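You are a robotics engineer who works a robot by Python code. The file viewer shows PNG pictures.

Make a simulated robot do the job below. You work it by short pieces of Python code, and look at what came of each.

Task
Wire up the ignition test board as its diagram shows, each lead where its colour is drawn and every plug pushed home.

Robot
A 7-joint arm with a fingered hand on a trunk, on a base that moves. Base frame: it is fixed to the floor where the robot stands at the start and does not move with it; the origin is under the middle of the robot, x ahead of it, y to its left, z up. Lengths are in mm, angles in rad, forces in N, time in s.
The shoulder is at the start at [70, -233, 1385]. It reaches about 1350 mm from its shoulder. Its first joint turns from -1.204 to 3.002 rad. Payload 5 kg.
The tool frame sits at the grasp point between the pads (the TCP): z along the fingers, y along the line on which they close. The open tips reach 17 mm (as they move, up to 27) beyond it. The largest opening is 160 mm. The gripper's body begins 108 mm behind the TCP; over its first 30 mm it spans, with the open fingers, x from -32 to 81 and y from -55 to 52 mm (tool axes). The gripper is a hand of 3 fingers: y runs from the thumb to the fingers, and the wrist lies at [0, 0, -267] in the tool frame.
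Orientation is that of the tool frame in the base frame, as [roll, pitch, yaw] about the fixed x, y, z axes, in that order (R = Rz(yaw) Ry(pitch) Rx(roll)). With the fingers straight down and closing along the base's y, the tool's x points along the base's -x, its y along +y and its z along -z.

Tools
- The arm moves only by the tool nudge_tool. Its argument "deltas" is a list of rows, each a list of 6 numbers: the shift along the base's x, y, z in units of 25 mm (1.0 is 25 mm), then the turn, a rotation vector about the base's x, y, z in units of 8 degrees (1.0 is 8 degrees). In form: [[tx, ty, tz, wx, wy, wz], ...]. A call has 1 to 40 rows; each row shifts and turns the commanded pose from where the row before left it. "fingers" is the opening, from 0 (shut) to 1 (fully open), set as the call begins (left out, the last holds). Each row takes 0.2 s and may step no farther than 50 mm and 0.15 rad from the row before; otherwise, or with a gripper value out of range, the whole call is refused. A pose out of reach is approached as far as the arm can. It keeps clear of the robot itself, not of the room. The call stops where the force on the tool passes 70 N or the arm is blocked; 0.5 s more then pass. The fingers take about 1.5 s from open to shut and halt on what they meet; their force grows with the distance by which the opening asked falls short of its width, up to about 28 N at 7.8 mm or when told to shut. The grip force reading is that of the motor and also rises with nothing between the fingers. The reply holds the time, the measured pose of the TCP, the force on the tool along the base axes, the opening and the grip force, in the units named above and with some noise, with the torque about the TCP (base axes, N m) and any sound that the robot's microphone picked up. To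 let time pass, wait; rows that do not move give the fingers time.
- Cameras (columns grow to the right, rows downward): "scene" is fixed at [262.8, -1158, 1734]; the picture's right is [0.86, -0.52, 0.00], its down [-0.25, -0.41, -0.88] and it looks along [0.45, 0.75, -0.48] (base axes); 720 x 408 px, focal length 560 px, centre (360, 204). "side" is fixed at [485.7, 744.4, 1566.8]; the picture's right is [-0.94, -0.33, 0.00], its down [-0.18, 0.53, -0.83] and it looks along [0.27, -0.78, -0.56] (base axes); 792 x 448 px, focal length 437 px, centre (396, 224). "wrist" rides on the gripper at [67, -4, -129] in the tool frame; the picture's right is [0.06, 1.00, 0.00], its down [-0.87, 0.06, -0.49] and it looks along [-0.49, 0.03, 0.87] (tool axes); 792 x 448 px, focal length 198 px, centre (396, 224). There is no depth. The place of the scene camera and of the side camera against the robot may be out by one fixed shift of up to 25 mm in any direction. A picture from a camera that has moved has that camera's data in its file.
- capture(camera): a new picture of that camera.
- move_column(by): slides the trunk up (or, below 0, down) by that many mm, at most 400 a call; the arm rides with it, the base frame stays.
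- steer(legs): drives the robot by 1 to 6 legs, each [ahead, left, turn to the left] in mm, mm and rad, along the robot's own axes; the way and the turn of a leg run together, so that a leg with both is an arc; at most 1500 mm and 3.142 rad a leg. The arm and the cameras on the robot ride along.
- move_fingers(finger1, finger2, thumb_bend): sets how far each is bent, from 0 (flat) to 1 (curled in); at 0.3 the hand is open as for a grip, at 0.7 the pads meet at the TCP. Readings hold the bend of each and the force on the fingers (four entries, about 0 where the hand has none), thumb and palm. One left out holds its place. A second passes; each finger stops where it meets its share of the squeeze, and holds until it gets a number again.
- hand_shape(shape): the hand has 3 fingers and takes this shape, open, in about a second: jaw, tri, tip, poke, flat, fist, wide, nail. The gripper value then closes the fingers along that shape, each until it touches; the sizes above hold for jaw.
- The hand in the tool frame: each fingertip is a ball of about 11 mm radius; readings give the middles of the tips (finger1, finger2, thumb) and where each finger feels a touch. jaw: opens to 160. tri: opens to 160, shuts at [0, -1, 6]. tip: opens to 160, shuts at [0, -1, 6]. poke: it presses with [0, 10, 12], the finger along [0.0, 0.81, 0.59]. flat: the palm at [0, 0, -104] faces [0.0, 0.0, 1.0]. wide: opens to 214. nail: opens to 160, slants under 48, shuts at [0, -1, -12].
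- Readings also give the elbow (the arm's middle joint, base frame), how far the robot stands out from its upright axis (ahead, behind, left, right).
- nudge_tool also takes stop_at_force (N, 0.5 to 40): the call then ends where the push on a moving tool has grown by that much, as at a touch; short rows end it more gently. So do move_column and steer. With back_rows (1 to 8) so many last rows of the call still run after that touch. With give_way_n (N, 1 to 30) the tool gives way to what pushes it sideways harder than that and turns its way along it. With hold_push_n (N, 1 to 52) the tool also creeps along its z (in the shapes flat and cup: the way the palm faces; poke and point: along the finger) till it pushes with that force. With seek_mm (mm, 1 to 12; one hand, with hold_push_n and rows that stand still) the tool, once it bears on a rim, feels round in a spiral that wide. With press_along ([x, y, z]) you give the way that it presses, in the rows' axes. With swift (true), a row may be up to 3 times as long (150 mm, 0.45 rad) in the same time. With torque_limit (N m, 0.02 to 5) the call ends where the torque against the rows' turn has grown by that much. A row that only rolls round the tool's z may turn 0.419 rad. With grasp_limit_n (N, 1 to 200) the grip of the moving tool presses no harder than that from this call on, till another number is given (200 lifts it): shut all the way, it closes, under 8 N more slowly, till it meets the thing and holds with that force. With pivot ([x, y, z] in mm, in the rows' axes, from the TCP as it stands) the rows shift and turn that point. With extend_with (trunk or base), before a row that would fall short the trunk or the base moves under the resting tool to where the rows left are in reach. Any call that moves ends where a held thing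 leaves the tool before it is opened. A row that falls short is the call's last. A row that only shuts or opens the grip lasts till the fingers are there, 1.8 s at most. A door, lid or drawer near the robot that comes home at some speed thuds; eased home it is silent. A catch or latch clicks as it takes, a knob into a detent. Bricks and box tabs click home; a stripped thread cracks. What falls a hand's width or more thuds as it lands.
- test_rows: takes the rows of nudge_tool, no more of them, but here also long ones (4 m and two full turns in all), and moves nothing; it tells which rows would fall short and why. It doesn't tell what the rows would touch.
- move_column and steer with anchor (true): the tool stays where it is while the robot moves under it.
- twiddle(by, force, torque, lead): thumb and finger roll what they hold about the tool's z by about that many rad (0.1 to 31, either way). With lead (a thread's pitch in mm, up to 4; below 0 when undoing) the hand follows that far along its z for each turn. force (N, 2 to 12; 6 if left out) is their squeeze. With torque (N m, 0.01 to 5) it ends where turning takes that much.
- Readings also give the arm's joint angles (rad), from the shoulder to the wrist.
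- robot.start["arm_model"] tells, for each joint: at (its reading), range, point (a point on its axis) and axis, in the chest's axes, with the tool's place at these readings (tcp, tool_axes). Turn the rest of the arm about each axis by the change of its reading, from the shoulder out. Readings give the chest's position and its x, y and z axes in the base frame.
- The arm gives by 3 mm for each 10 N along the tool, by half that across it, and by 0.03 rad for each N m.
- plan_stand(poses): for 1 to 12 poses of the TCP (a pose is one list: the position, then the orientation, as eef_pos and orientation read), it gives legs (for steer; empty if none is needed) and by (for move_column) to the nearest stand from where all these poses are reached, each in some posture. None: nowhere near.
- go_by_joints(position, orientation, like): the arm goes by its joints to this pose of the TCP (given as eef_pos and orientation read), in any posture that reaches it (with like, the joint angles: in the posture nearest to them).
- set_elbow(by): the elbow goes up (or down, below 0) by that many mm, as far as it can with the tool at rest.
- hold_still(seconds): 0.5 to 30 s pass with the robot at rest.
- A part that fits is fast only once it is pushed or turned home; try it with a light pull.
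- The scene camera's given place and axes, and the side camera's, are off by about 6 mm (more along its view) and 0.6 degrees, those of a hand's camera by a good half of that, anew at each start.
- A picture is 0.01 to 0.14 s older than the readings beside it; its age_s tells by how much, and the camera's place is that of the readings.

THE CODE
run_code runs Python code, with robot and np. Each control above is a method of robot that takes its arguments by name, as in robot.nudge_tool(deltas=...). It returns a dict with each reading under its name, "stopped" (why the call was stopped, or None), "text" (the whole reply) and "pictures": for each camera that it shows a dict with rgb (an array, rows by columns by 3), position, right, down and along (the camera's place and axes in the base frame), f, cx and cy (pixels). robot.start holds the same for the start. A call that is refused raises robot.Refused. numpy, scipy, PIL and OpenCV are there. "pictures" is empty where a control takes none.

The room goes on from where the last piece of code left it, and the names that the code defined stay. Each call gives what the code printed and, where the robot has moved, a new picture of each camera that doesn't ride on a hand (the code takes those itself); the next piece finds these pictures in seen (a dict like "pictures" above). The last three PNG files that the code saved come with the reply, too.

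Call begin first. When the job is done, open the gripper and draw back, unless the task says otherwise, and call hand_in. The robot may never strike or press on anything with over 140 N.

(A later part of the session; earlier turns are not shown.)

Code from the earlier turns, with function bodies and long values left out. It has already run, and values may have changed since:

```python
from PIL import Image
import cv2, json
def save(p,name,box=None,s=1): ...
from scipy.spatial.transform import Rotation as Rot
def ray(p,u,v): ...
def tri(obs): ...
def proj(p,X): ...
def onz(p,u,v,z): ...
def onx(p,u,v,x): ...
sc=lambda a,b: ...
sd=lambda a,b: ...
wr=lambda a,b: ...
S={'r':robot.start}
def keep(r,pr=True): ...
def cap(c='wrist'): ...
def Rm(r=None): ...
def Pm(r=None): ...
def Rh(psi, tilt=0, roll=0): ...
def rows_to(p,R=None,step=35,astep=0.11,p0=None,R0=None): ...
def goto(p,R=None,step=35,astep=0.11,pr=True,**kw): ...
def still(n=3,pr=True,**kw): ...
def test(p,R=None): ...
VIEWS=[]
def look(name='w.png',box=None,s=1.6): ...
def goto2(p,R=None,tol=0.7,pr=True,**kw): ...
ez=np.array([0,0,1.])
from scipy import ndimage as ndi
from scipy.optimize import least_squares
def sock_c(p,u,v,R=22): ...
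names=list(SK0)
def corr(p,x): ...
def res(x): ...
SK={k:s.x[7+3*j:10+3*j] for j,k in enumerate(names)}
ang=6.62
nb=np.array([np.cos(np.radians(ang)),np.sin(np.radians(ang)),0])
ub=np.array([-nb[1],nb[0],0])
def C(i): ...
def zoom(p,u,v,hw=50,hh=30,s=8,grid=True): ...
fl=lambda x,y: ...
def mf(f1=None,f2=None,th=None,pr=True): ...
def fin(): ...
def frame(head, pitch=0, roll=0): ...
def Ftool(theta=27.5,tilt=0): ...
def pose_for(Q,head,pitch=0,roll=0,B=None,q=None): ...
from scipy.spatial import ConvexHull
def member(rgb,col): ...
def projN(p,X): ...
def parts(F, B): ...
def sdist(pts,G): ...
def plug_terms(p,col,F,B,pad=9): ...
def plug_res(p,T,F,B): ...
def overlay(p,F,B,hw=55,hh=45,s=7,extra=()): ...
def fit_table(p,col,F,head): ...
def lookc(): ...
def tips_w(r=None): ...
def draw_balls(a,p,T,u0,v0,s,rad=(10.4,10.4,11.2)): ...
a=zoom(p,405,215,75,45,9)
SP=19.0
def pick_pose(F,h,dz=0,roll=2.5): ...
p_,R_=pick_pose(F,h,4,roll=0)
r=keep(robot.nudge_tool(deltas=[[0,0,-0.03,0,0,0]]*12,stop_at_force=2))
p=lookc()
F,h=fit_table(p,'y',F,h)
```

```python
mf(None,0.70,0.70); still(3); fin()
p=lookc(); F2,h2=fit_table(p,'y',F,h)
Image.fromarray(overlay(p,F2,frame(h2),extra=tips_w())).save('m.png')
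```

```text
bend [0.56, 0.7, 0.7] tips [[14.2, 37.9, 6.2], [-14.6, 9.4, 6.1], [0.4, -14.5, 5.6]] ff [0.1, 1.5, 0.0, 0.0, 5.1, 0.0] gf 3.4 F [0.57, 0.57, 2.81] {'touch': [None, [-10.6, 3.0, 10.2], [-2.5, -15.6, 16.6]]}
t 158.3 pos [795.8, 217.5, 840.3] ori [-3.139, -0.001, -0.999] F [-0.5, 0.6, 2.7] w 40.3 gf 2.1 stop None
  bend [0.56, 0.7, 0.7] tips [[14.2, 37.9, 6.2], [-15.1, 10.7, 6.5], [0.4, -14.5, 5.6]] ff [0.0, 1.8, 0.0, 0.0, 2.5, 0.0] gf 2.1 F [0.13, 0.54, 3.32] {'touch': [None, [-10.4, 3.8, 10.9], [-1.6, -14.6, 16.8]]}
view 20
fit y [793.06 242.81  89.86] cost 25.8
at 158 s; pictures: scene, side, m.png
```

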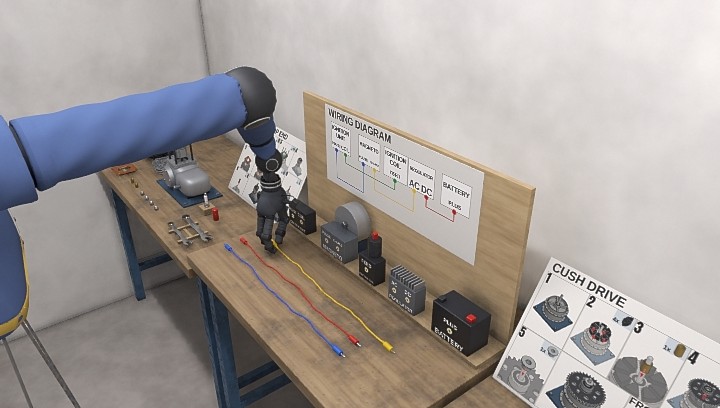

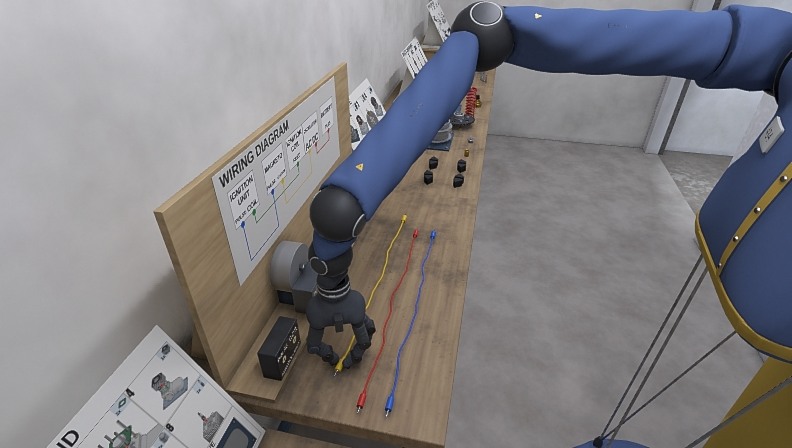

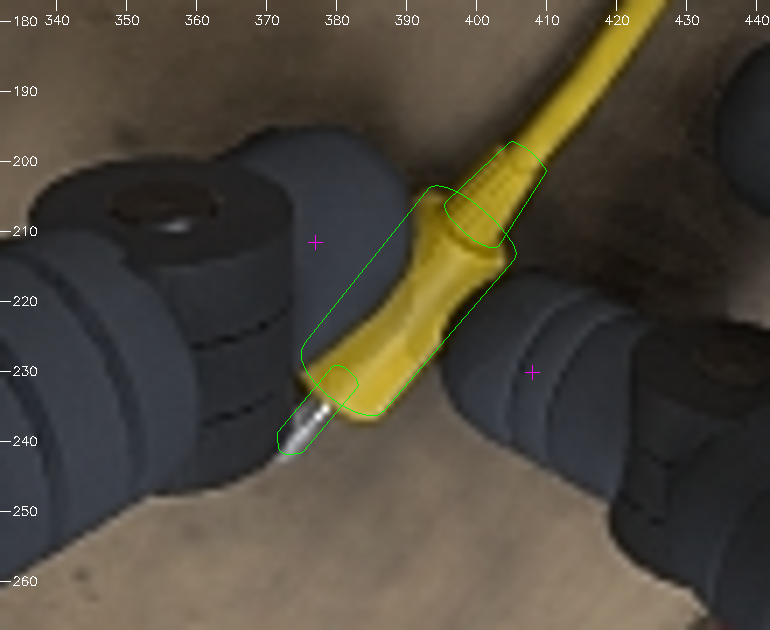

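```python
mf(None,0.73,0.73); still(3); fin()
p=lookc(); F2,h2=fit_table(p,'y',F,h)
Image.fromarray(overlay(p,F2,frame(h2),extra=tips_w())).save('m.png')
```

```text
bend [0.56, 0.7, 0.74] tips [[14.2, 37.9, 6.2], [-14.6, 11.5, 6.3], [0.5, -3.0, 0.2]] ff [0.1, 13.4, 0.0, 0.0, 13.9, 0.0] gf 14.1 F [0.27, 0.41, 2.64] {'touch': [None, [-12.8, 7.0, 10.2], [-6.6, -1.8, 13.2]]}
t 160.5 pos [795.5, 217.2, 839.7] ori [3.141, -0.001, -0.999] F [-1.2, -0.1, 0.8] w 29.9 gf 13.5 stop None
  bend [0.56, 0.7, 0.74] tips [[14.2, 37.9, 6.2], [-15.6, 11.1, 6.1], [0.1, -3.3, 0.9]] ff [0.1, 13.2, 0.0, 0.0, 13.1, 0.0] gf 13.5 F [-0.93, -0.41, 2.11] {'touch': [None, [-9.6, 6.8, 10.5], [-5.9, -2.3, 11.9]]}
view 21
fit y [791.13 243.97  95.27] cost 16.6
at 161 s; pictures: scene, side, m.png
```

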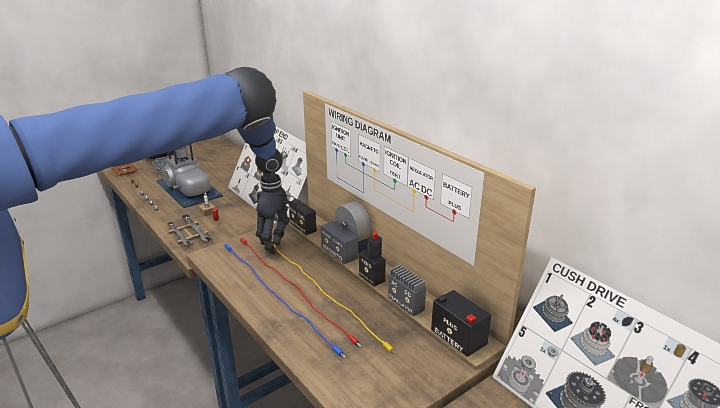

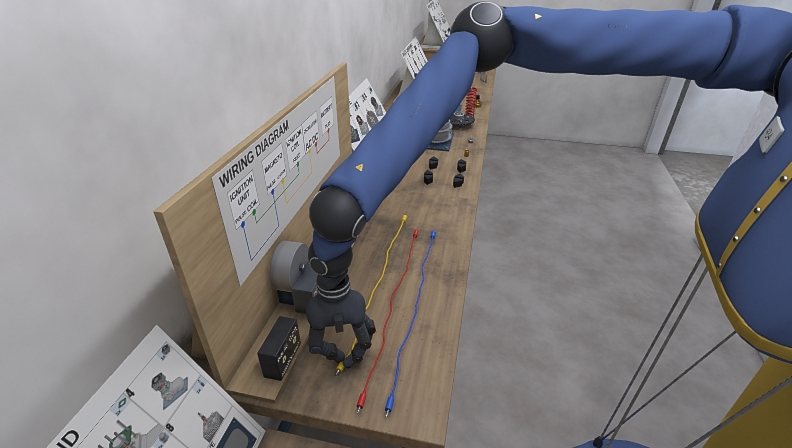

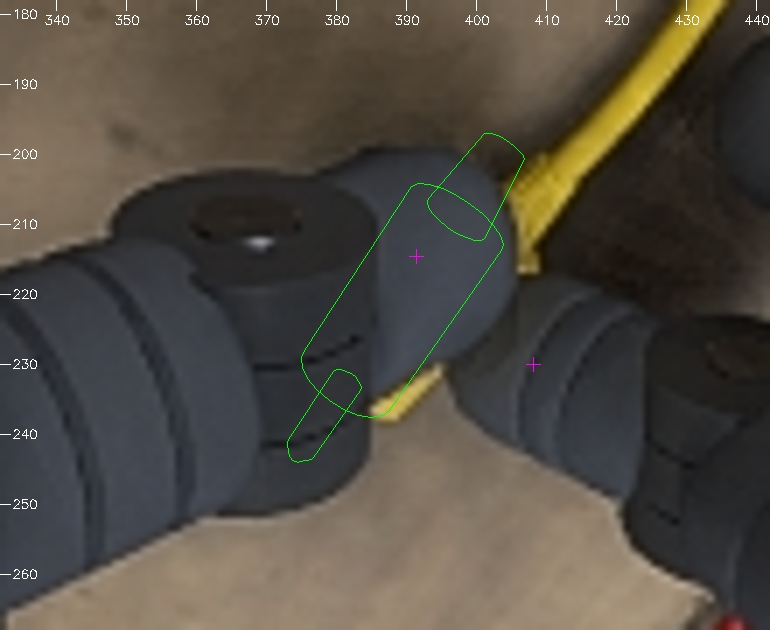

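```python
keep(robot.nudge_tool(deltas=[[0,0,0.08,0,0,0]]))
mf(0.57,0.62,0.62)
goto(Pm()+ez*35)
p=lookc(); F,h=fit_table(p,'y',F,h)
Image.fromarray(overlay(p,F,frame(h),extra=tips_w())).save('m.png')
keep(robot.hand_shape(shape='nail')); still(5,fingers=0.17); fin()
```

```text
t 161.1 pos [795.8, 217.3, 840.5] ori [-3.141, -0.001, -0.999] F [0.6, 0.4, -0.6] w 30.0 gf 12.8 stop None
  bend [0.56, 0.62, 0.61] tips [[14.2, 37.9, 6.2], [-15.3, 27.1, 5.7], [0.0, -29.3, 4.0]] ff [0.0, 0.0, 0.0, 0.1, 0.0, 0.0] gf 0.0 F [-0.03, 0.21, -0.07] {}
t 162.8 pos [797.1, 220.4, 875.1] ori [-3.141, -0.001, -0.999] F [-0.5, 1.5, 0.1] w 53.5 gf 0.0 stop None
view 22
fit y [792.64 243.14  89.14] cost 5.8
t 163.7 pos [796.8, 220.4, 875.3] ori [-3.141, -0.001, -0.999] F [-1.0, -0.1, 0.6] w 159.4 gf 0.0 stop None
t 167.1 pos [796.8, 220.4, 875.3] ori [-3.141, -0.001, -0.999] F [0.3, 0.3, -0.2] w 27.8 gf 0.1 stop None
  bend [0.68, 0.68, 0.54] tips [[15.2, 24.4, -11.4], [-14.9, 24.5, -10.6], [0.0, -26.4, -13.0]] ff [0.1, 0.0, 0.0, 0.1, 0.0, 0.0] gf 0.1 F [-0.09, 0.17, -0.01] {}
at 167 s; pictures: scene, side, m.png
```

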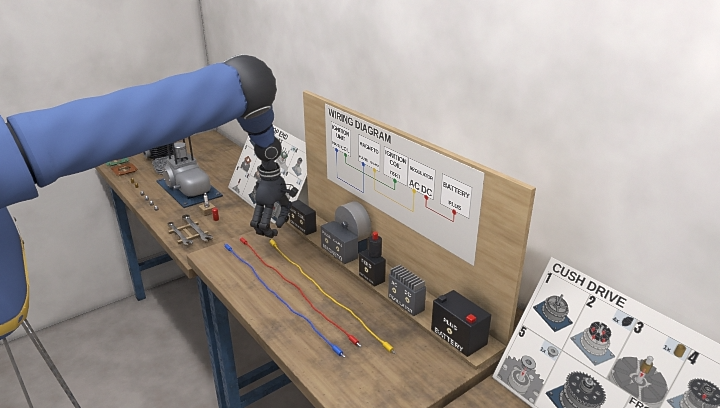

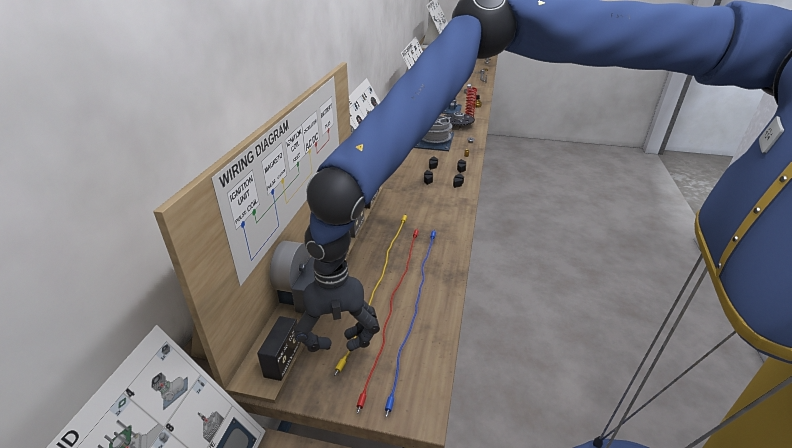

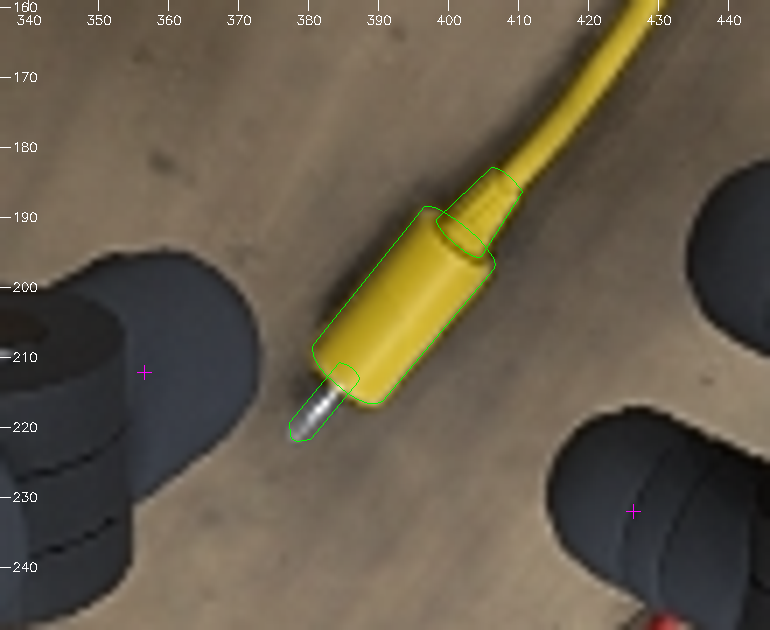

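```python
ZT=825.5
LF=23.0
def nail_pose(F,h,dz=0,LF=None):
    LF=LF or globals()['LF']
    R=Rh(h); return np.array(F)+ez*dz-R@np.array([-LF,-1,-6.0]),R
F[2]=ZT
p_,R_=nail_pose(F,h,25); goto2(p_,R_); still(2,False)
p=lookc(); F,h=fit_table(p,'y',F,h)
p_,R_=nail_pose(F,h,5); goto2(p_,R_,tol=0.6); still(2,False)
p=lookc(); F,h=fit_table(p,'y',F,h); print(nail_pose(F,h,5)[0]-Pm())
Image.fromarray(overlay(p,F,frame(h),extra=tips_w())).save('m.png'); fin()
```

```text
t 171.0 pos [792.2, 220.5, 844.3] ori [-3.138, 0.0, -1.589] F [-1.2, 0.0, 0.4] w 27.8 gf 0.2 stop None
view 23
fit y [791.58 241.79  88.12] cost 7.9
t 173.9 pos [790.8, 218.6, 826.5] ori [3.138, 0.005, -1.605] F [0.5, -0.7, -0.3] w 27.8 gf 0.1 stop None
view 24
fit y [792.28 241.35  88.72] cost 6.1
[ 0.07 -0.23 -2.1 ]
  bend [0.68, 0.68, 0.54] tips [[15.0, 23.8, -12.1], [-14.9, 24.5, -10.6], [0.0, -26.4, -13.0]] ff [0.1, 0.1, 0.1, 0.0, 0.0, 0.0] gf 0.0 F [-0.11, -0.08, -0.13] {}
at 174 s; pictures: scene, side, m.png
```

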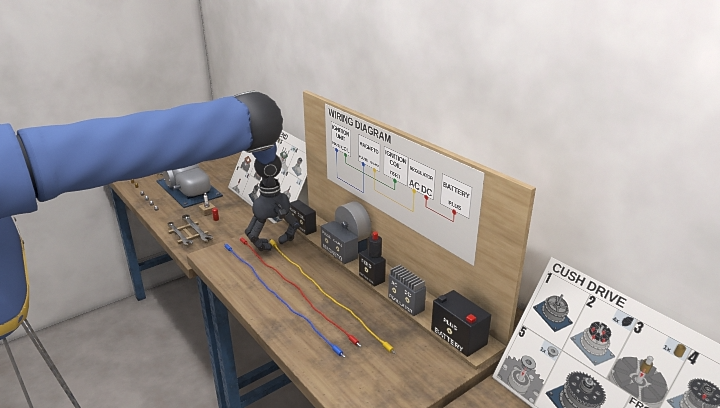

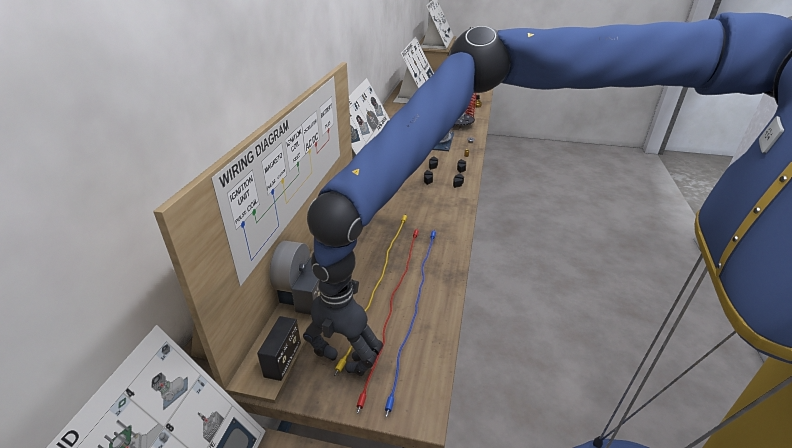

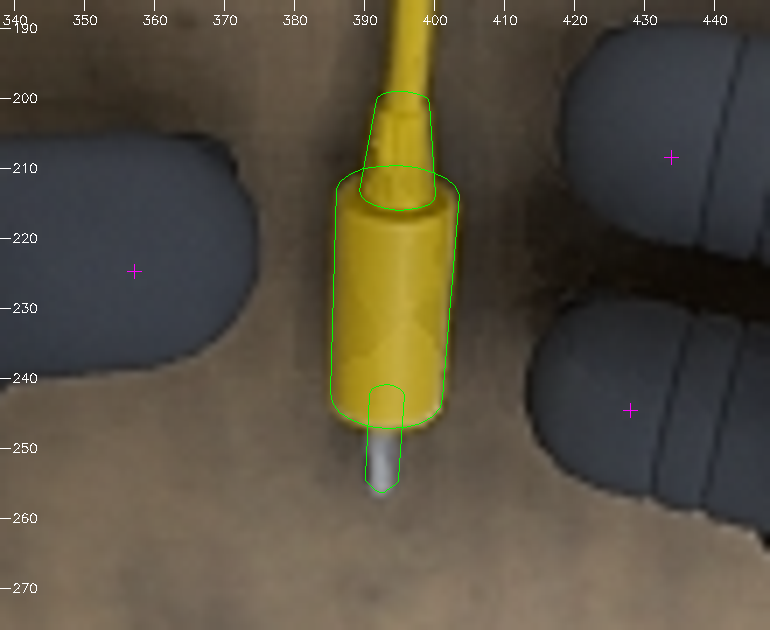

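```python
r=keep(robot.nudge_tool(deltas=[[0,0,-0.04,0,0,0]]*12,stop_at_force=2)); fin()
r=keep(robot.nudge_tool(deltas=[[0]*6]*4,hold_push_n=3)); fin()
p=lookc(); ims=[overlay(p,F,frame(h),extra=tips_w())]
r=keep(robot.nudge_tool(deltas=[[0]*6]*6,hold_push_n=3,fingers=0,grasp_limit_n=6)); fin()
p=lookc(); ims.append(overlay(p,F,frame(h),extra=tips_w()))
r=keep(robot.nudge_tool(deltas=[[0,0,0.2,0,0,0]]*3+[[0]*6]*2)); fin()
p=lookc(); ims.append(zoom(p,394,232,55,45,7))
ims.append(zoom(cap('side'),345,360,27,22,14)[:616,:756]); ims[-1]=cv2.resize(ims[-1],(770,630))
Image.fromarray(np.vstack([np.hstack(ims[:2]),np.hstack(ims[2:])])).save('m.png')
```

```text
t 176.8 pos [790.7, 218.3, 818.6] ori [3.138, 0.005, -1.605] F [-0.3, 0.0, 0.4] w 27.2 gf 0.1 stop stopped in row 9: the force on the tool changed by as much as was asked; the commanded pose now lies on the row's line, as far along as the tool got
  bend [0.69, 0.68, 0.54] tips [[15.4, 24.1, -11.7], [-14.9, 24.5, -10.6], [0.0, -26.4, -13.0]] ff [0.4, 0.5, 0.1, 0.0, 0.1, 0.0] gf 0.1 F [-0.3, 0.0, 0.4] {'touch': [[21.2, 16.6, -0.4], [-8.7, 16.8, -0.2], None]}
t 177.9 pos [790.9, 218.3, 818.2] ori [3.138, 0.005, -1.605] F [-0.8, -0.3, 2.4] w 27.2 gf 0.1 stop None
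  bend [0.69, 0.69, 0.54] tips [[15.4, 24.1, -11.7], [-14.8, 23.8, -11.6], [0.2, -24.5, -12.4]] ff [0.3, 1.4, 0.1, 0.1, 0.8, 0.0] gf 0.1 F [-0.39, -0.17, 2.05] {'touch': [[21.2, 18.0, -1.0], [-12.2, 17.4, -1.5], [0.1, -25.1, -1.9]]}
view 25
t 179.6 pos [787.9, 216.9, 818.8] ori [3.138, 0.004, -1.607] F [-1.2, -0.8, 3.6] w 5.8 gf 5.4 stop None
  bend [0.76, 0.73, 0.56] tips [[14.9, 6.3, -11.6], [-14.6, 14.3, -12.2], [0.3, -20.1, -13.4]] ff [4.1, 0.3, 0.0, 0.0, 2.2, 0.1] gf 5.4 F [-0.18, -0.04, 3.2] {'touch': [[14.2, 3.4, -3.0], [-15.7, 4.1, -8.7], [0.4, -12.5, -8.4]]}
view 26
t 181.1 pos [791.1, 217.7, 832.5] ori [3.138, 0.005, -1.605] F [0.1, 0.6, -0.1] w 3.1 gf 4.4 stop None
  bend [0.75, 0.73, 0.58] tips [[14.7, 7.6, -11.0], [-14.4, 12.4, -10.9], [-0.7, -18.2, -13.3]] ff [1.5, 2.3, 0.0, 0.0, 5.1, 0.1] gf 4.4 F [-0.59, -0.04, -0.19] {'touch': [[11.5, -2.0, -8.4], [-15.4, 4.3, -8.5], [0.6, -7.7, -8.3]]}
view 27
at 181 s; pictures: scene, side, m.png
```

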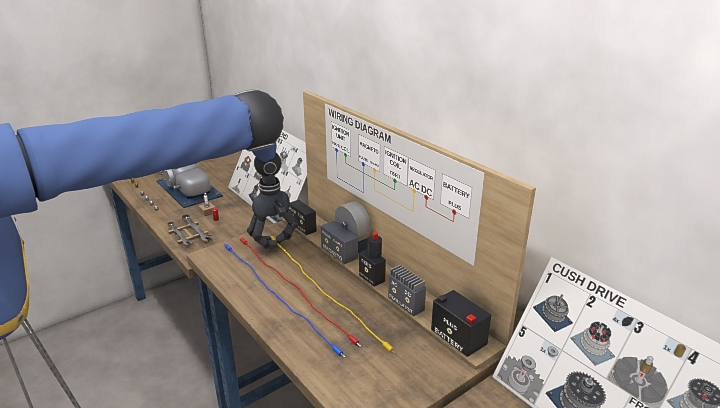

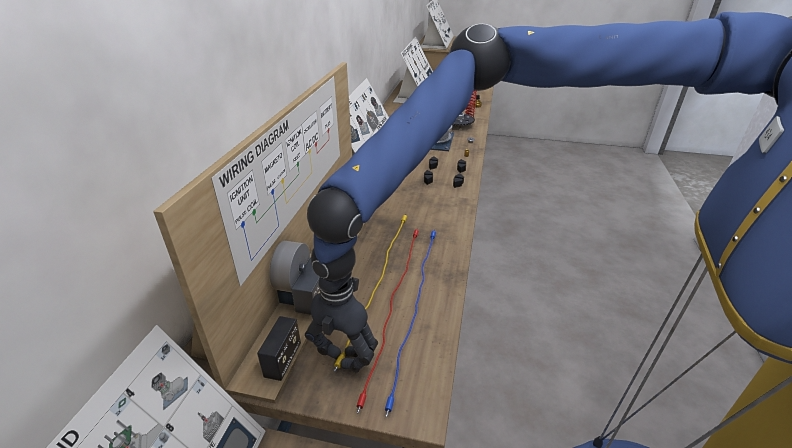

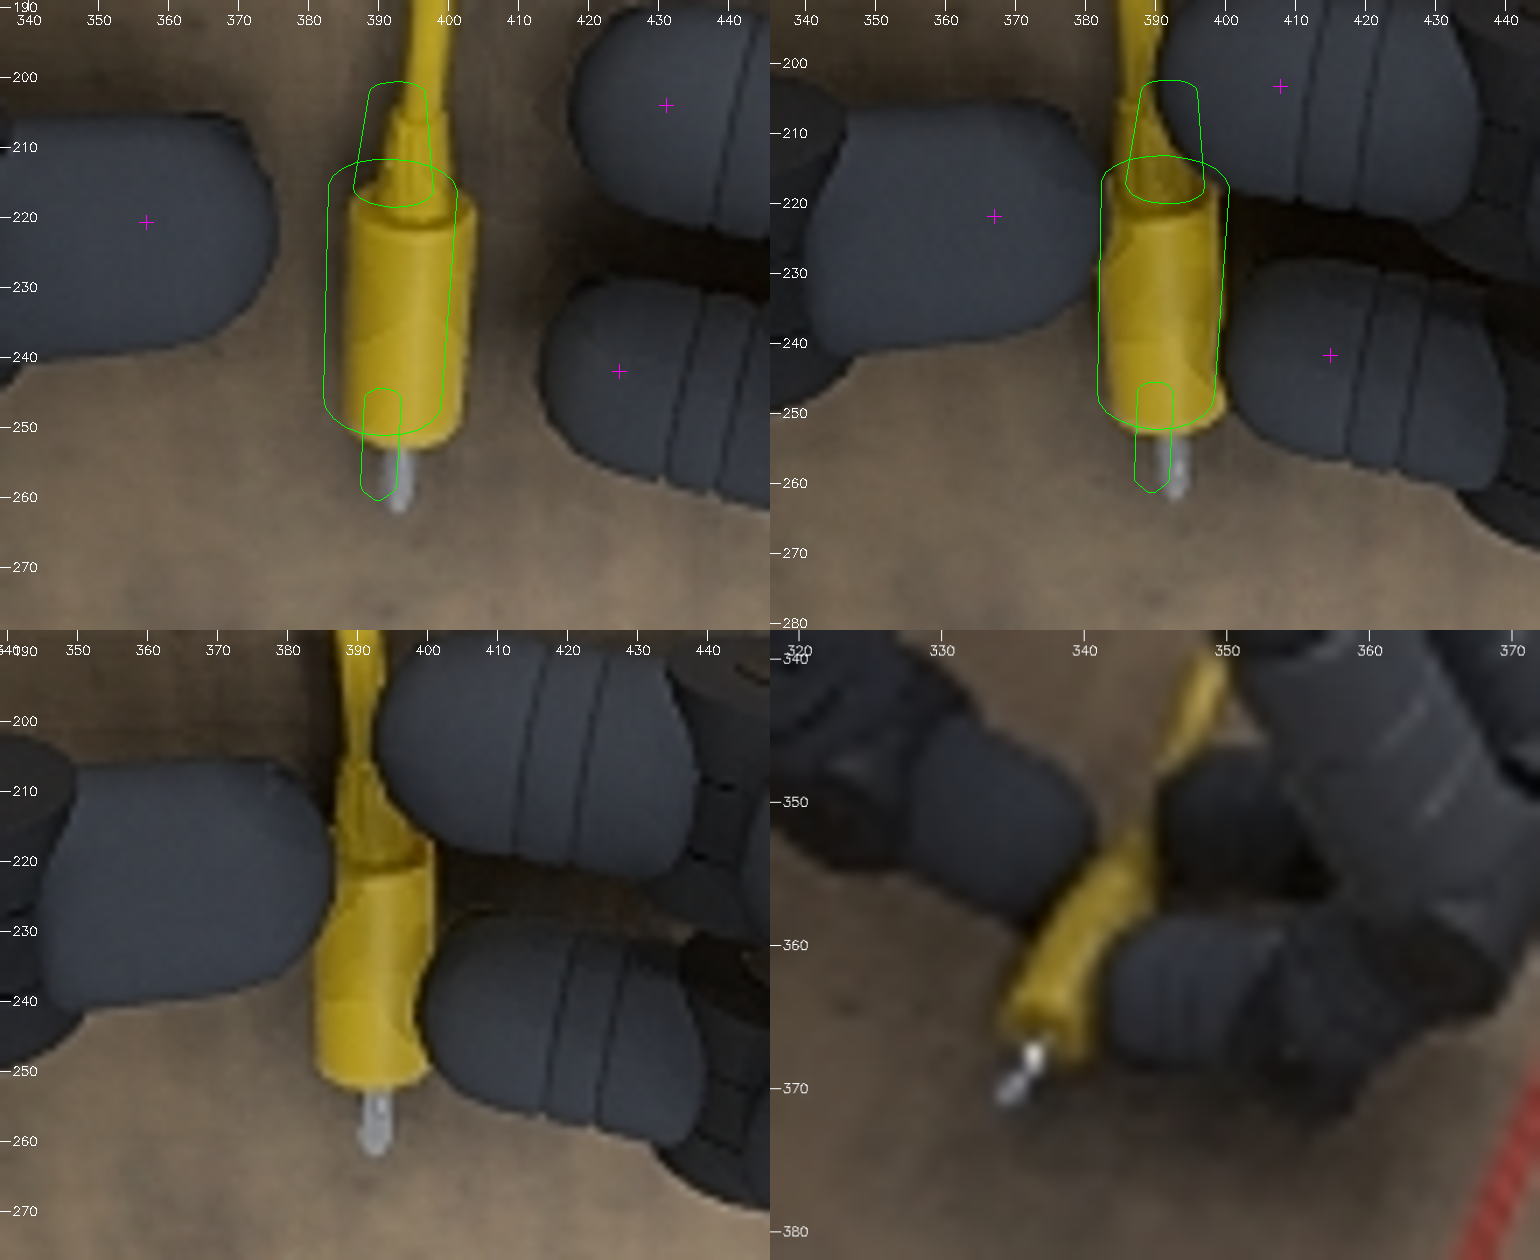

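```python
def toolcam(p):
    q=dict(p);R=p['R'];q['position']=R.T@(p['position']-p['P'])
    for k in('right','down','along'): q[k]=R.T@p[k]
    return q
BT=np.diag([-1.,1,-1])
def hand_pose(x): return np.array(x[:3]),BT@frame(x[3],x[4])
def fit_hand(p,col,x0=None,zp=-6.3,zs=0.5,ps=2.0,pp=0):
    q=toolcam(p); x=np.array([-24,-1.5,-6.3,0,0.]) if x0 is None else np.array(x0,float)
    for it in range(3):
        T=plug_terms(q,col,*hand_pose(x))
        def f(x):
            Fh,B=hand_pose(x); return np.r_[plug_res(q,T,Fh,B),((Fh-B[:,0]*15)[2]-zp)/zs,(x[4]-pp)/ps]
        s=least_squares(f,x,x_scale=[1,1,1,3,3]); x=s.x
    Fh,B=hand_pose(x); print('in hand',x,'tip',Fh+B[:,0]*13.6,'cost',round(s.cost,1))
    return x,q
r=still(5,fingers=0,grasp_limit_n=12); fin()
p=lookc(); X,q=fit_hand(p,'y'); ims=[overlay(q,*hand_pose(X))]
keep(robot.hold_still(seconds=5)); fin()
p=lookc(); X,q=fit_hand(p,'y'); ims.append(overlay(q,*hand_pose(X)))
Image.fromarray(np.hstack(ims)).save('m.png')
```

```text
t 182.2 pos [791.1, 217.7, 832.4] ori [3.138, 0.005, -1.605] F [-0.3, 0.1, 0.0] w 3.0 gf 7.6 stop None
  bend [0.75, 0.73, 0.58] tips [[14.7, 7.6, -11.0], [-14.4, 12.4, -10.9], [-0.1, -16.7, -13.0]] ff [2.1, 3.6, 0.0, 0.1, 7.4, 0.1] gf 7.6 F [0.0, 0.02, -0.04] {'touch': [[10.6, -0.2, -7.4], [-15.8, 4.7, -9.3], [-0.1, -8.3, -10.2]]}
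view 28
in hand [-23.98  -0.6   -5.96   0.41  -0.84] tip [-37.57  -0.5   -5.76] cost 19.6
t 187.2 pos [791.1, 217.7, 832.4] ori [3.138, 0.005, -1.605] F [-0.4, 1.4, -0.1] w 3.0 gf 8.3 stop None
  bend [0.75, 0.73, 0.58] tips [[14.7, 7.6, -11.0], [-14.4, 12.4, -10.9], [-0.1, -16.7, -13.0]] ff [2.2, 3.4, 0.0, 0.1, 7.4, 0.1] gf 8.3 F [-0.12, 0.04, -0.24] {'touch': [[10.7, 0.4, -9.2], [-15.7, 4.7, -9.4], [-0.1, -8.1, -10.5]]}
view 29
in hand [-23.99  -0.66  -5.94   0.25  -0.86] tip [-37.59  -0.6   -5.74] cost 20.4
at 187 s; pictures: scene, side, m.png
```

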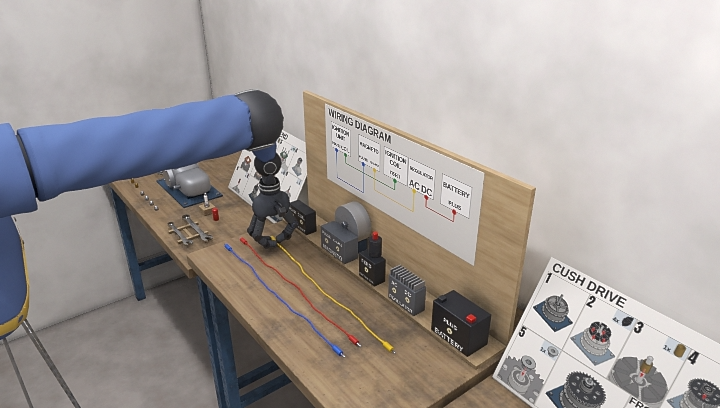

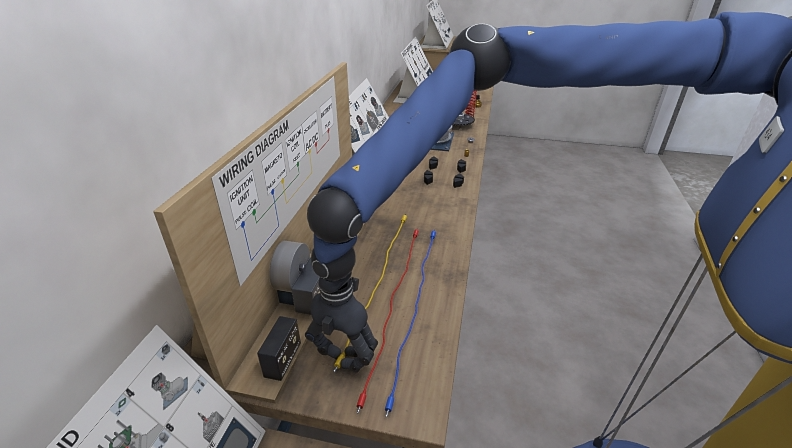

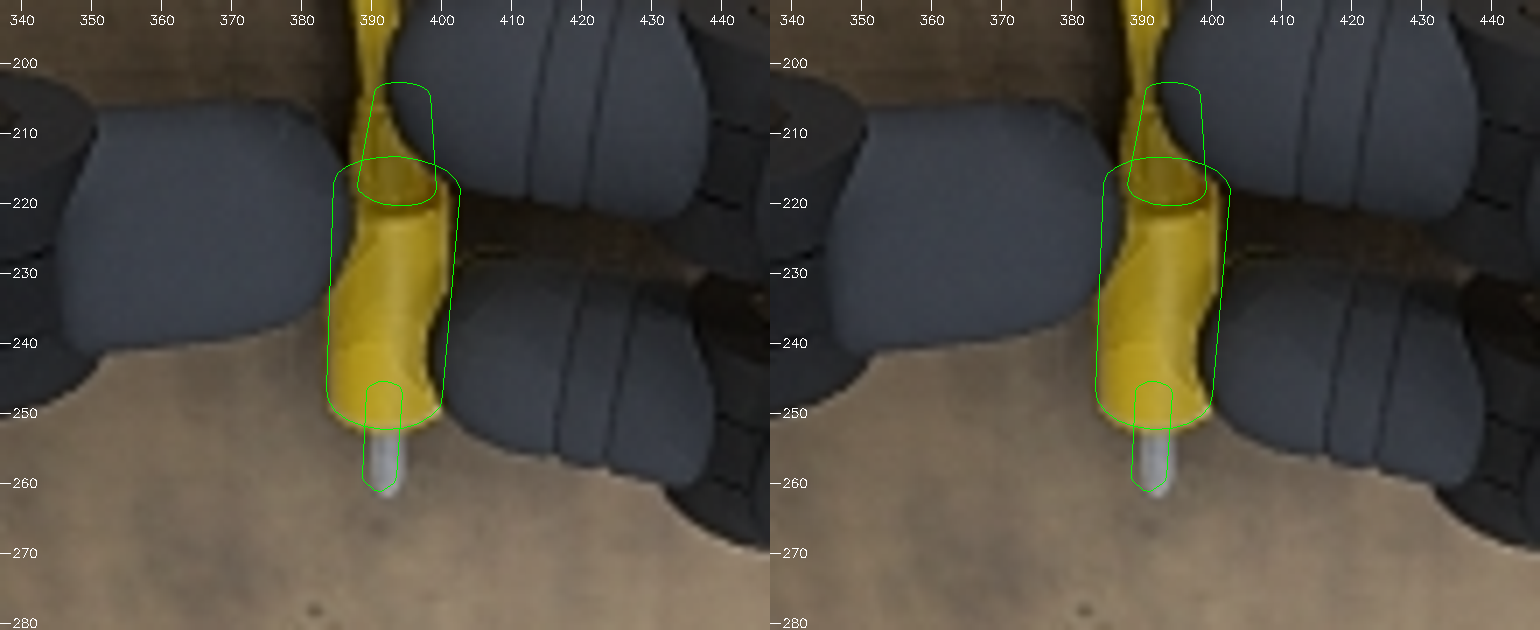

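```python
def hand_terms(q,col,Fh,B,pad=8):
    pr=np.vstack([projN(q,x) for x in parts(Fh,B)])
    x0,y0=np.floor(pr.min(0)-pad).astype(int);x1,y1=np.ceil(pr.max(0)+pad).astype(int)
    c=q['rgb'][y0:y1,x0:x1]; m=member(c,col); a=c.astype(float)
    yy,xx=np.mgrid[y0:y1,x0:x1];G=np.stack([xx.ravel()+.5,yy.ravel()+.5],1)
    fing=(a[...,2]>a[...,0]-2)&(a.max(2)<110)&(a[...,2]-a[...,0]<26)
    fing=ndi.binary_opening(fing,iterations=1); fing=ndi.binary_dilation(fing,iterations=1)&(m<0.85)
    mp=np.clip((a[...,2]/(a[...,0]+1)-0.76)/0.2,0,1)*(a.max(2)>85)*(m<0.2)
    return G,m.ravel(),fing.ravel(),mp.ravel()
def hand_res(q,T,Fh,B,wp=1.0):
    G,m,fing,mp=T; P=[projN(q,x) for x in parts(Fh,B)]
    sg=lambda d:1/(1+np.exp(np.clip(d/0.45,-30,30)))
    db=np.minimum(sdist(P[0],G),sdist(P[1],G)); e=(sg(db)-m)*~fing
    a,b=projN(q,np.array([Fh-B[:,0]*35,Fh])); t=(G-a)@(b-a)/np.linalg.norm(b-a); e=e*(1/(1+np.exp(-np.clip(t,-30,30))))
    dp=sdist(P[2],G); ep=(sg(dp)-mp)*~fing*(1-sg(db-1.5))
    return np.r_[e,ep*wp]
def fit_hand(p,col,x0=None,zp=-6.3,zs=0.3,ps=1.0,pp=0,wp=1.0):
    q=toolcam(p); x=np.array([-24,-1.0,-6.3,3,0.]) if x0 is None else np.array(x0,float)
    for it in range(2):
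        T=hand_terms(q,col,*hand_pose(x))
        def f(d):
            y=x+d; Fh,B=hand_pose(y); return np.r_[hand_res(q,T,Fh,B,wp),((Fh-B[:,0]*15)[2]-zp)/zs,(y[4]-pp)/ps]
        def jac(d): return np.column_stack([(f(d+e)-f(d-e))/(2*e.max()) for e in np.diag([.1,.1,.1,.3,.3])])
        s=least_squares(f,np.zeros(5)+0.3,jac=jac,method='lm'); x=x+s.x
    Fh,B=hand_pose(x); print('in hand',x,'tip',Fh+B[:,0]*13.6,'cost',round(s.cost,1))
    return x,q
X,q=fit_hand(p,'y'); ims=[overlay(q,*hand_pose(X))]
def plug_to(tip,X,head=None,pitch=0):
    Fh,B=hand_pose(X); R=frame(ang if head is None else head,pitch)@B.T
    return np.array(tip)-R@(Fh+B[:,0]*13.6),R
goto([790,200,875],Rh(80),step=15,astep=0.07)
goto([795,120,878],Rh(40),step=15,astep=0.07)
p_,R_=plug_to(SK['mgC']-45*nb,X); goto(p_,R_,step=15,astep=0.07); still(2); fin()
p=lookc(); X2,q=fit_hand(p,'y',X); ims.append(overlay(q,*hand_pose(X2)))
Image.fromarray(np.hstack(ims)).save('m.png'); save(p,'w.png',None,1.5)
```

```text
in hand [-23.95  -0.08  -6.33   3.37   0.05] tip [-37.53   0.72  -6.34] cost 16.4
t 188.5 pos [788.3, 200.1, 875.6] ori [-3.141, -0.001, -1.739] F [-0.3, 0.2, -0.7] w 2.9 gf 8.0 stop None
t 191.7 pos [795.2, 120.7, 878.4] ori [3.141, -0.003, -2.448] F [-0.2, 0.1, -0.5] w 2.9 gf 8.3 stop None
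t 194.0 pos [830.2, 34.1, 861.9] ori [3.138, -0.002, -3.081] F [0.3, 0.6, 0.1] w 2.9 gf 8.6 stop None
t 194.4 pos [830.0, 34.6, 861.9] ori [3.139, -0.002, -3.078] F [-1.2, 0.4, 1.1] w 2.9 gf 8.6 stop None
  bend [0.75, 0.73, 0.58] tips [[14.7, 7.6, -11.0], [-14.4, 12.4, -10.9], [-0.1, -16.7, -13.0]] ff [2.2, 3.5, 0.0, 0.1, 7.4, 0.1] gf 8.6 F [0.18, 0.27, -0.33] {'touch': [[11.0, 0.0, -8.4], [-15.9, 5.2, -9.1], [-0.6, -7.6, -9.4]]}
view 30
in hand [-23.76  -1.1   -6.01   3.47  -0.82] tip [-37.33  -0.28  -5.82] cost 24.9
at 194 s; pictures: scene, side, m.png, w.png
```

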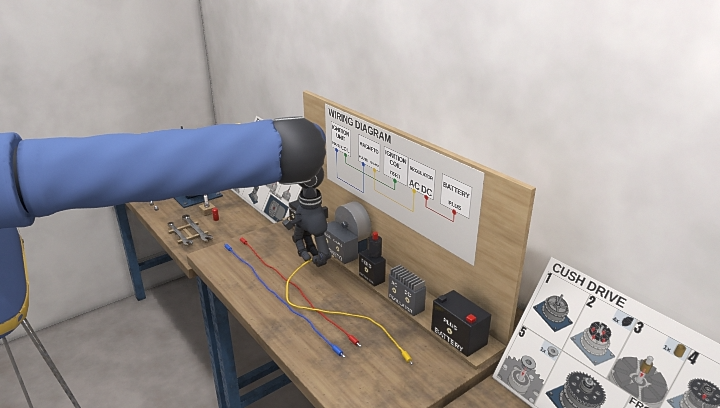

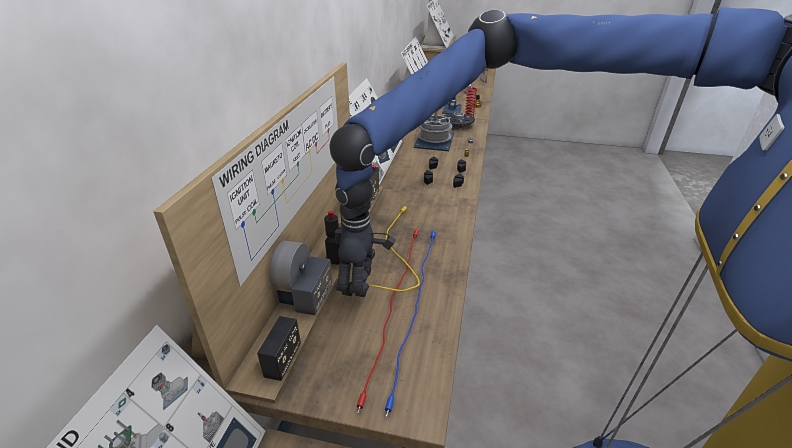

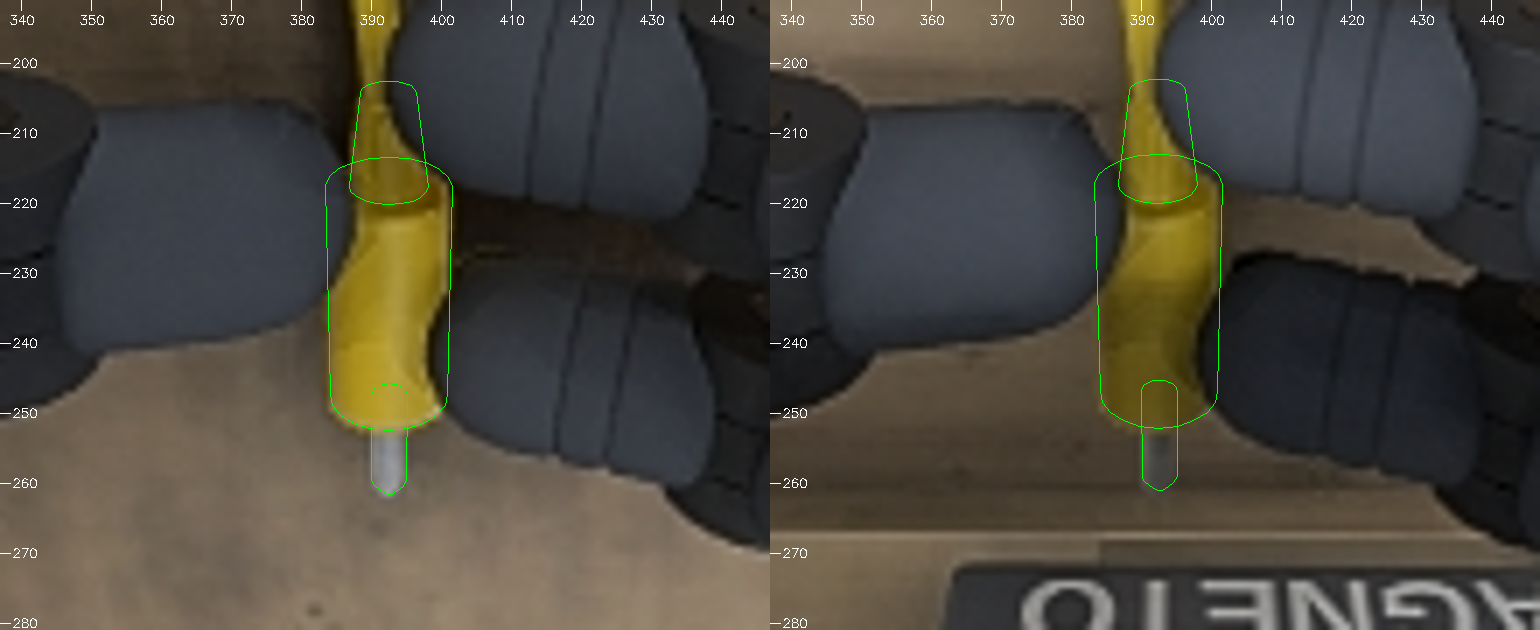

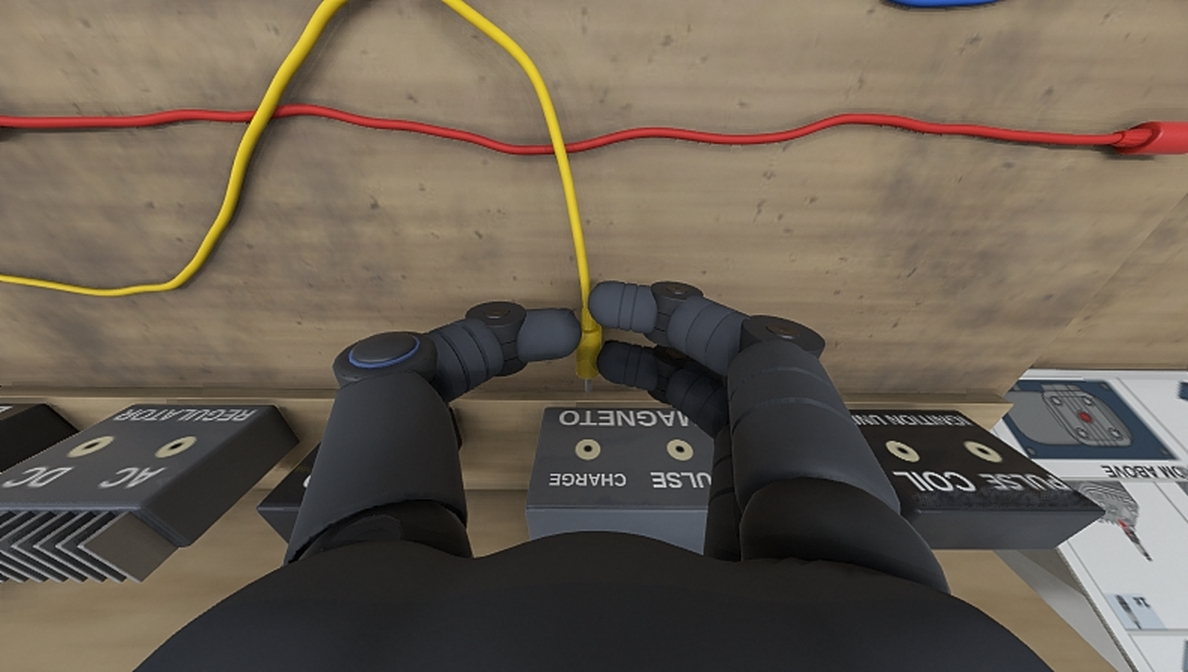

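```python
# fixed camera-in-tool from many views
tc=[toolcam(C(i)) for i in range(len(VIEWS))]
TCp=np.mean([t['position'] for t in tc],0)
TCR=Rot.from_matrix([np.column_stack([t['right'],t['down'],t['along']]) for t in tc]).mean().as_matrix()
print(TCp,np.std([t['position'] for t in tc],0))
def toolcam(p):
    q=dict(p);q['position']=TCp.copy();q['right'],q['down'],q['along']=TCR.T;return q
def campose(p):
    U,_,Vt=np.linalg.svd(np.column_stack([p['right'],p['down'],p['along']]));R=U@Vt@TCR.T
    return p['position']-R@TCp,R
O=np.mean([SK[k] for k in names],0)
SKu={k:(SK[k]-O)@ub for k in names}; SK={k:O+ub*SKu[k] for k in names}; print(SKu)
FREE=set(names)
def sock_c2(p,X):
    # centre of the ring predicted at X
    u,v=proj(p,X)
    if not(12<u<780 and 12<v<436): return None
    t=np.linspace(0,6.283,24); ring=projN(p,X+7.5*(np.outer(np.cos(t),ub)+np.outer(np.sin(t),ez))); area=ConvexHull(ring).volume
    R=26;x0=max(0,int(u)-R);y0=max(0,int(v)-R);s=4
    c=cv2.resize(p['rgb'][y0:int(v)+R,x0:int(u)+R].astype(np.float32),None,fx=s,fy=s,interpolation=cv2.INTER_CUBIC)
    g=c[...,0]; yy,xx=np.mgrid[:g.shape[0],:g.shape[1]]; near=np.hypot(xx/s+x0-u,yy/s+y0-v)<np.sqrt(area/np.pi)
    hi=np.percentile(g[near],80); lo=np.percentile(g[np.hypot(xx/s+x0-u,yy/s+y0-v)<2*np.sqrt(area/np.pi)],30)
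    m0=g>(hi+lo)/2; m=ndi.binary_fill_holes(m0); L,n=ndi.label(m); l=L[int((v-y0)*s),int((u-x0)*s)]
    if l==0: return None
    mm=L==l; a=mm.sum()/s/s; hole=(mm&~m0).sum()/s/s
    if not(0.7<a/area<1.35) or hole<0.02*a: return None
    return np.array([x0+(xx[mm].mean()+.5)/s,y0+(yy[mm].mean()+.5)/s]),a/area
def locate(p,target=None,pr=True):
    # true tool pose against the board, from the sockets in view
    ob={}
    for k in FREE:
        c=sock_c2(p,SK[k])
        if c is not None: ob[k]=c[0]
    P,R=campose(p)
    def cam(x):
        R2=Rot.from_rotvec(x[3:]).as_matrix()@R;q=dict(p);q['position']=P+x[:3]+R2@TCp;q['right'],q['down'],q['along']=(R2@TCR).T;return q,P+x[:3],R2
    def f(x):
        q=cam(x)[0]; return np.r_[np.concatenate([(proj(q,SK[k])-ob[k])/(0.15 if k==target else 0.4) for k in ob]) if ob else [],x[:3]/2.0,x[3:]/0.005]
    s=least_squares(f,np.zeros(6),x_scale=[1,1,1,.003,.003,.003])
    q,P2,R2=cam(s.x)
    if pr: print('  seen',{k:np.round(proj(q,SK[k])-ob[k],1).tolist() for k in ob},'corr',s.x[:3],np.degrees(s.x[3:]))
    return q,P2,R2,s.x
def pin_err(P2,R2,X,k):
    Fh,B=hand_pose(X); tip=P2+R2@(Fh+B[:,0]*13.6); d=tip-SK[k]; a=R2@B[:,0]
    e=np.array([d@nb,d@ub,d[2]]); print('  pin vs',k,'(in,left,up)',e,'yaw %.1f pitch %.1f'%(np.degrees(np.arcsin(a@ub)),np.degrees(np.arcsin(a[2])))); return e
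X,_=fit_hand(C(29),'y')
q,P2,R2,cx=locate(p,'mgC'); e=pin_err(P2,R2,X,'mgC')
X[3]=4.2
def approach(k,X,d,cx,tol=0.5):
    p_,R_=plug_to(SK[k]-d*nb,X); return goto2(p_-cx[:3],R_,tol=tol,step=10)
X[1]+=0.1
approach('mgC',X,15,cx); still(2,False)
p=lookc(); q,P2,R2,cx=locate(p,'mgC'); e=pin_err(P2,R2,X,'mgC')
def show(p,X,k,P2,R2,hw=55,hh=45):
    Fh,B=hand_pose(X); return overlay(toolcam(p),Fh,B,hw,hh,extra=[R2.T@(SK[k]-P2)])
Image.fromarray(show(p,X,'mgC',P2,R2,70,60)).save('m.png')
```

```text
[  67.43   -3.93 -130.54] [0.76 0.86 0.69]
{'iuP': np.float64(321.75938283754067), 'iuC': np.float64(271.2147195087266), 'mgP': np.float64(133.97992599422975), 'mgC': np.float64(78.23338175566961), 'feed': np.float64(-54.09163042789857), 'AC': np.float64(-168.53173089549554), 'DC': np.float64(-218.60446002487933), 'plus': np.float64(-363.95958874789324)}
in hand [-24.13  -0.38  -6.33   3.4    0.06] tip [-37.7    0.43  -6.35] cost 16.4
  seen {'AC': [0.0, 0.0], 'mgP': [-0.3, -0.0], 'iuC': [-0.2, 0.0], 'iuP': [0.2, -0.0], 'mgC': [0.0, 0.0], 'DC': [-0.1, -0.0]} corr [ 0.66  0.69 -0.12] [0.03 0.01 0.02]
  pin vs mgC (in,left,up) [-44.1    0.23  -1.5 ] yaw 0.4 pitch -0.1
t 200.4 pos [861.5, 37.1, 864.1] ori [3.138, 0.001, -3.094] F [0.1, -0.4, -0.5] w 2.9 gf 8.0 stop None
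view 31
  seen {'AC': [0.0, 0.0], 'iuC': [-0.3, 0.0], 'iuP': [0.2, 0.0], 'mgC': [0.0, -0.0], 'DC': [-0.0, 0.0]} corr [ 0.42  0.74 -0.9 ] [-0.01  0.02  0.02]
  pin vs mgC (in,left,up) [-13.87  -0.08   1.15] yaw 0.3 pitch 0.1
at 201 s; pictures: scene, side, m.png
```

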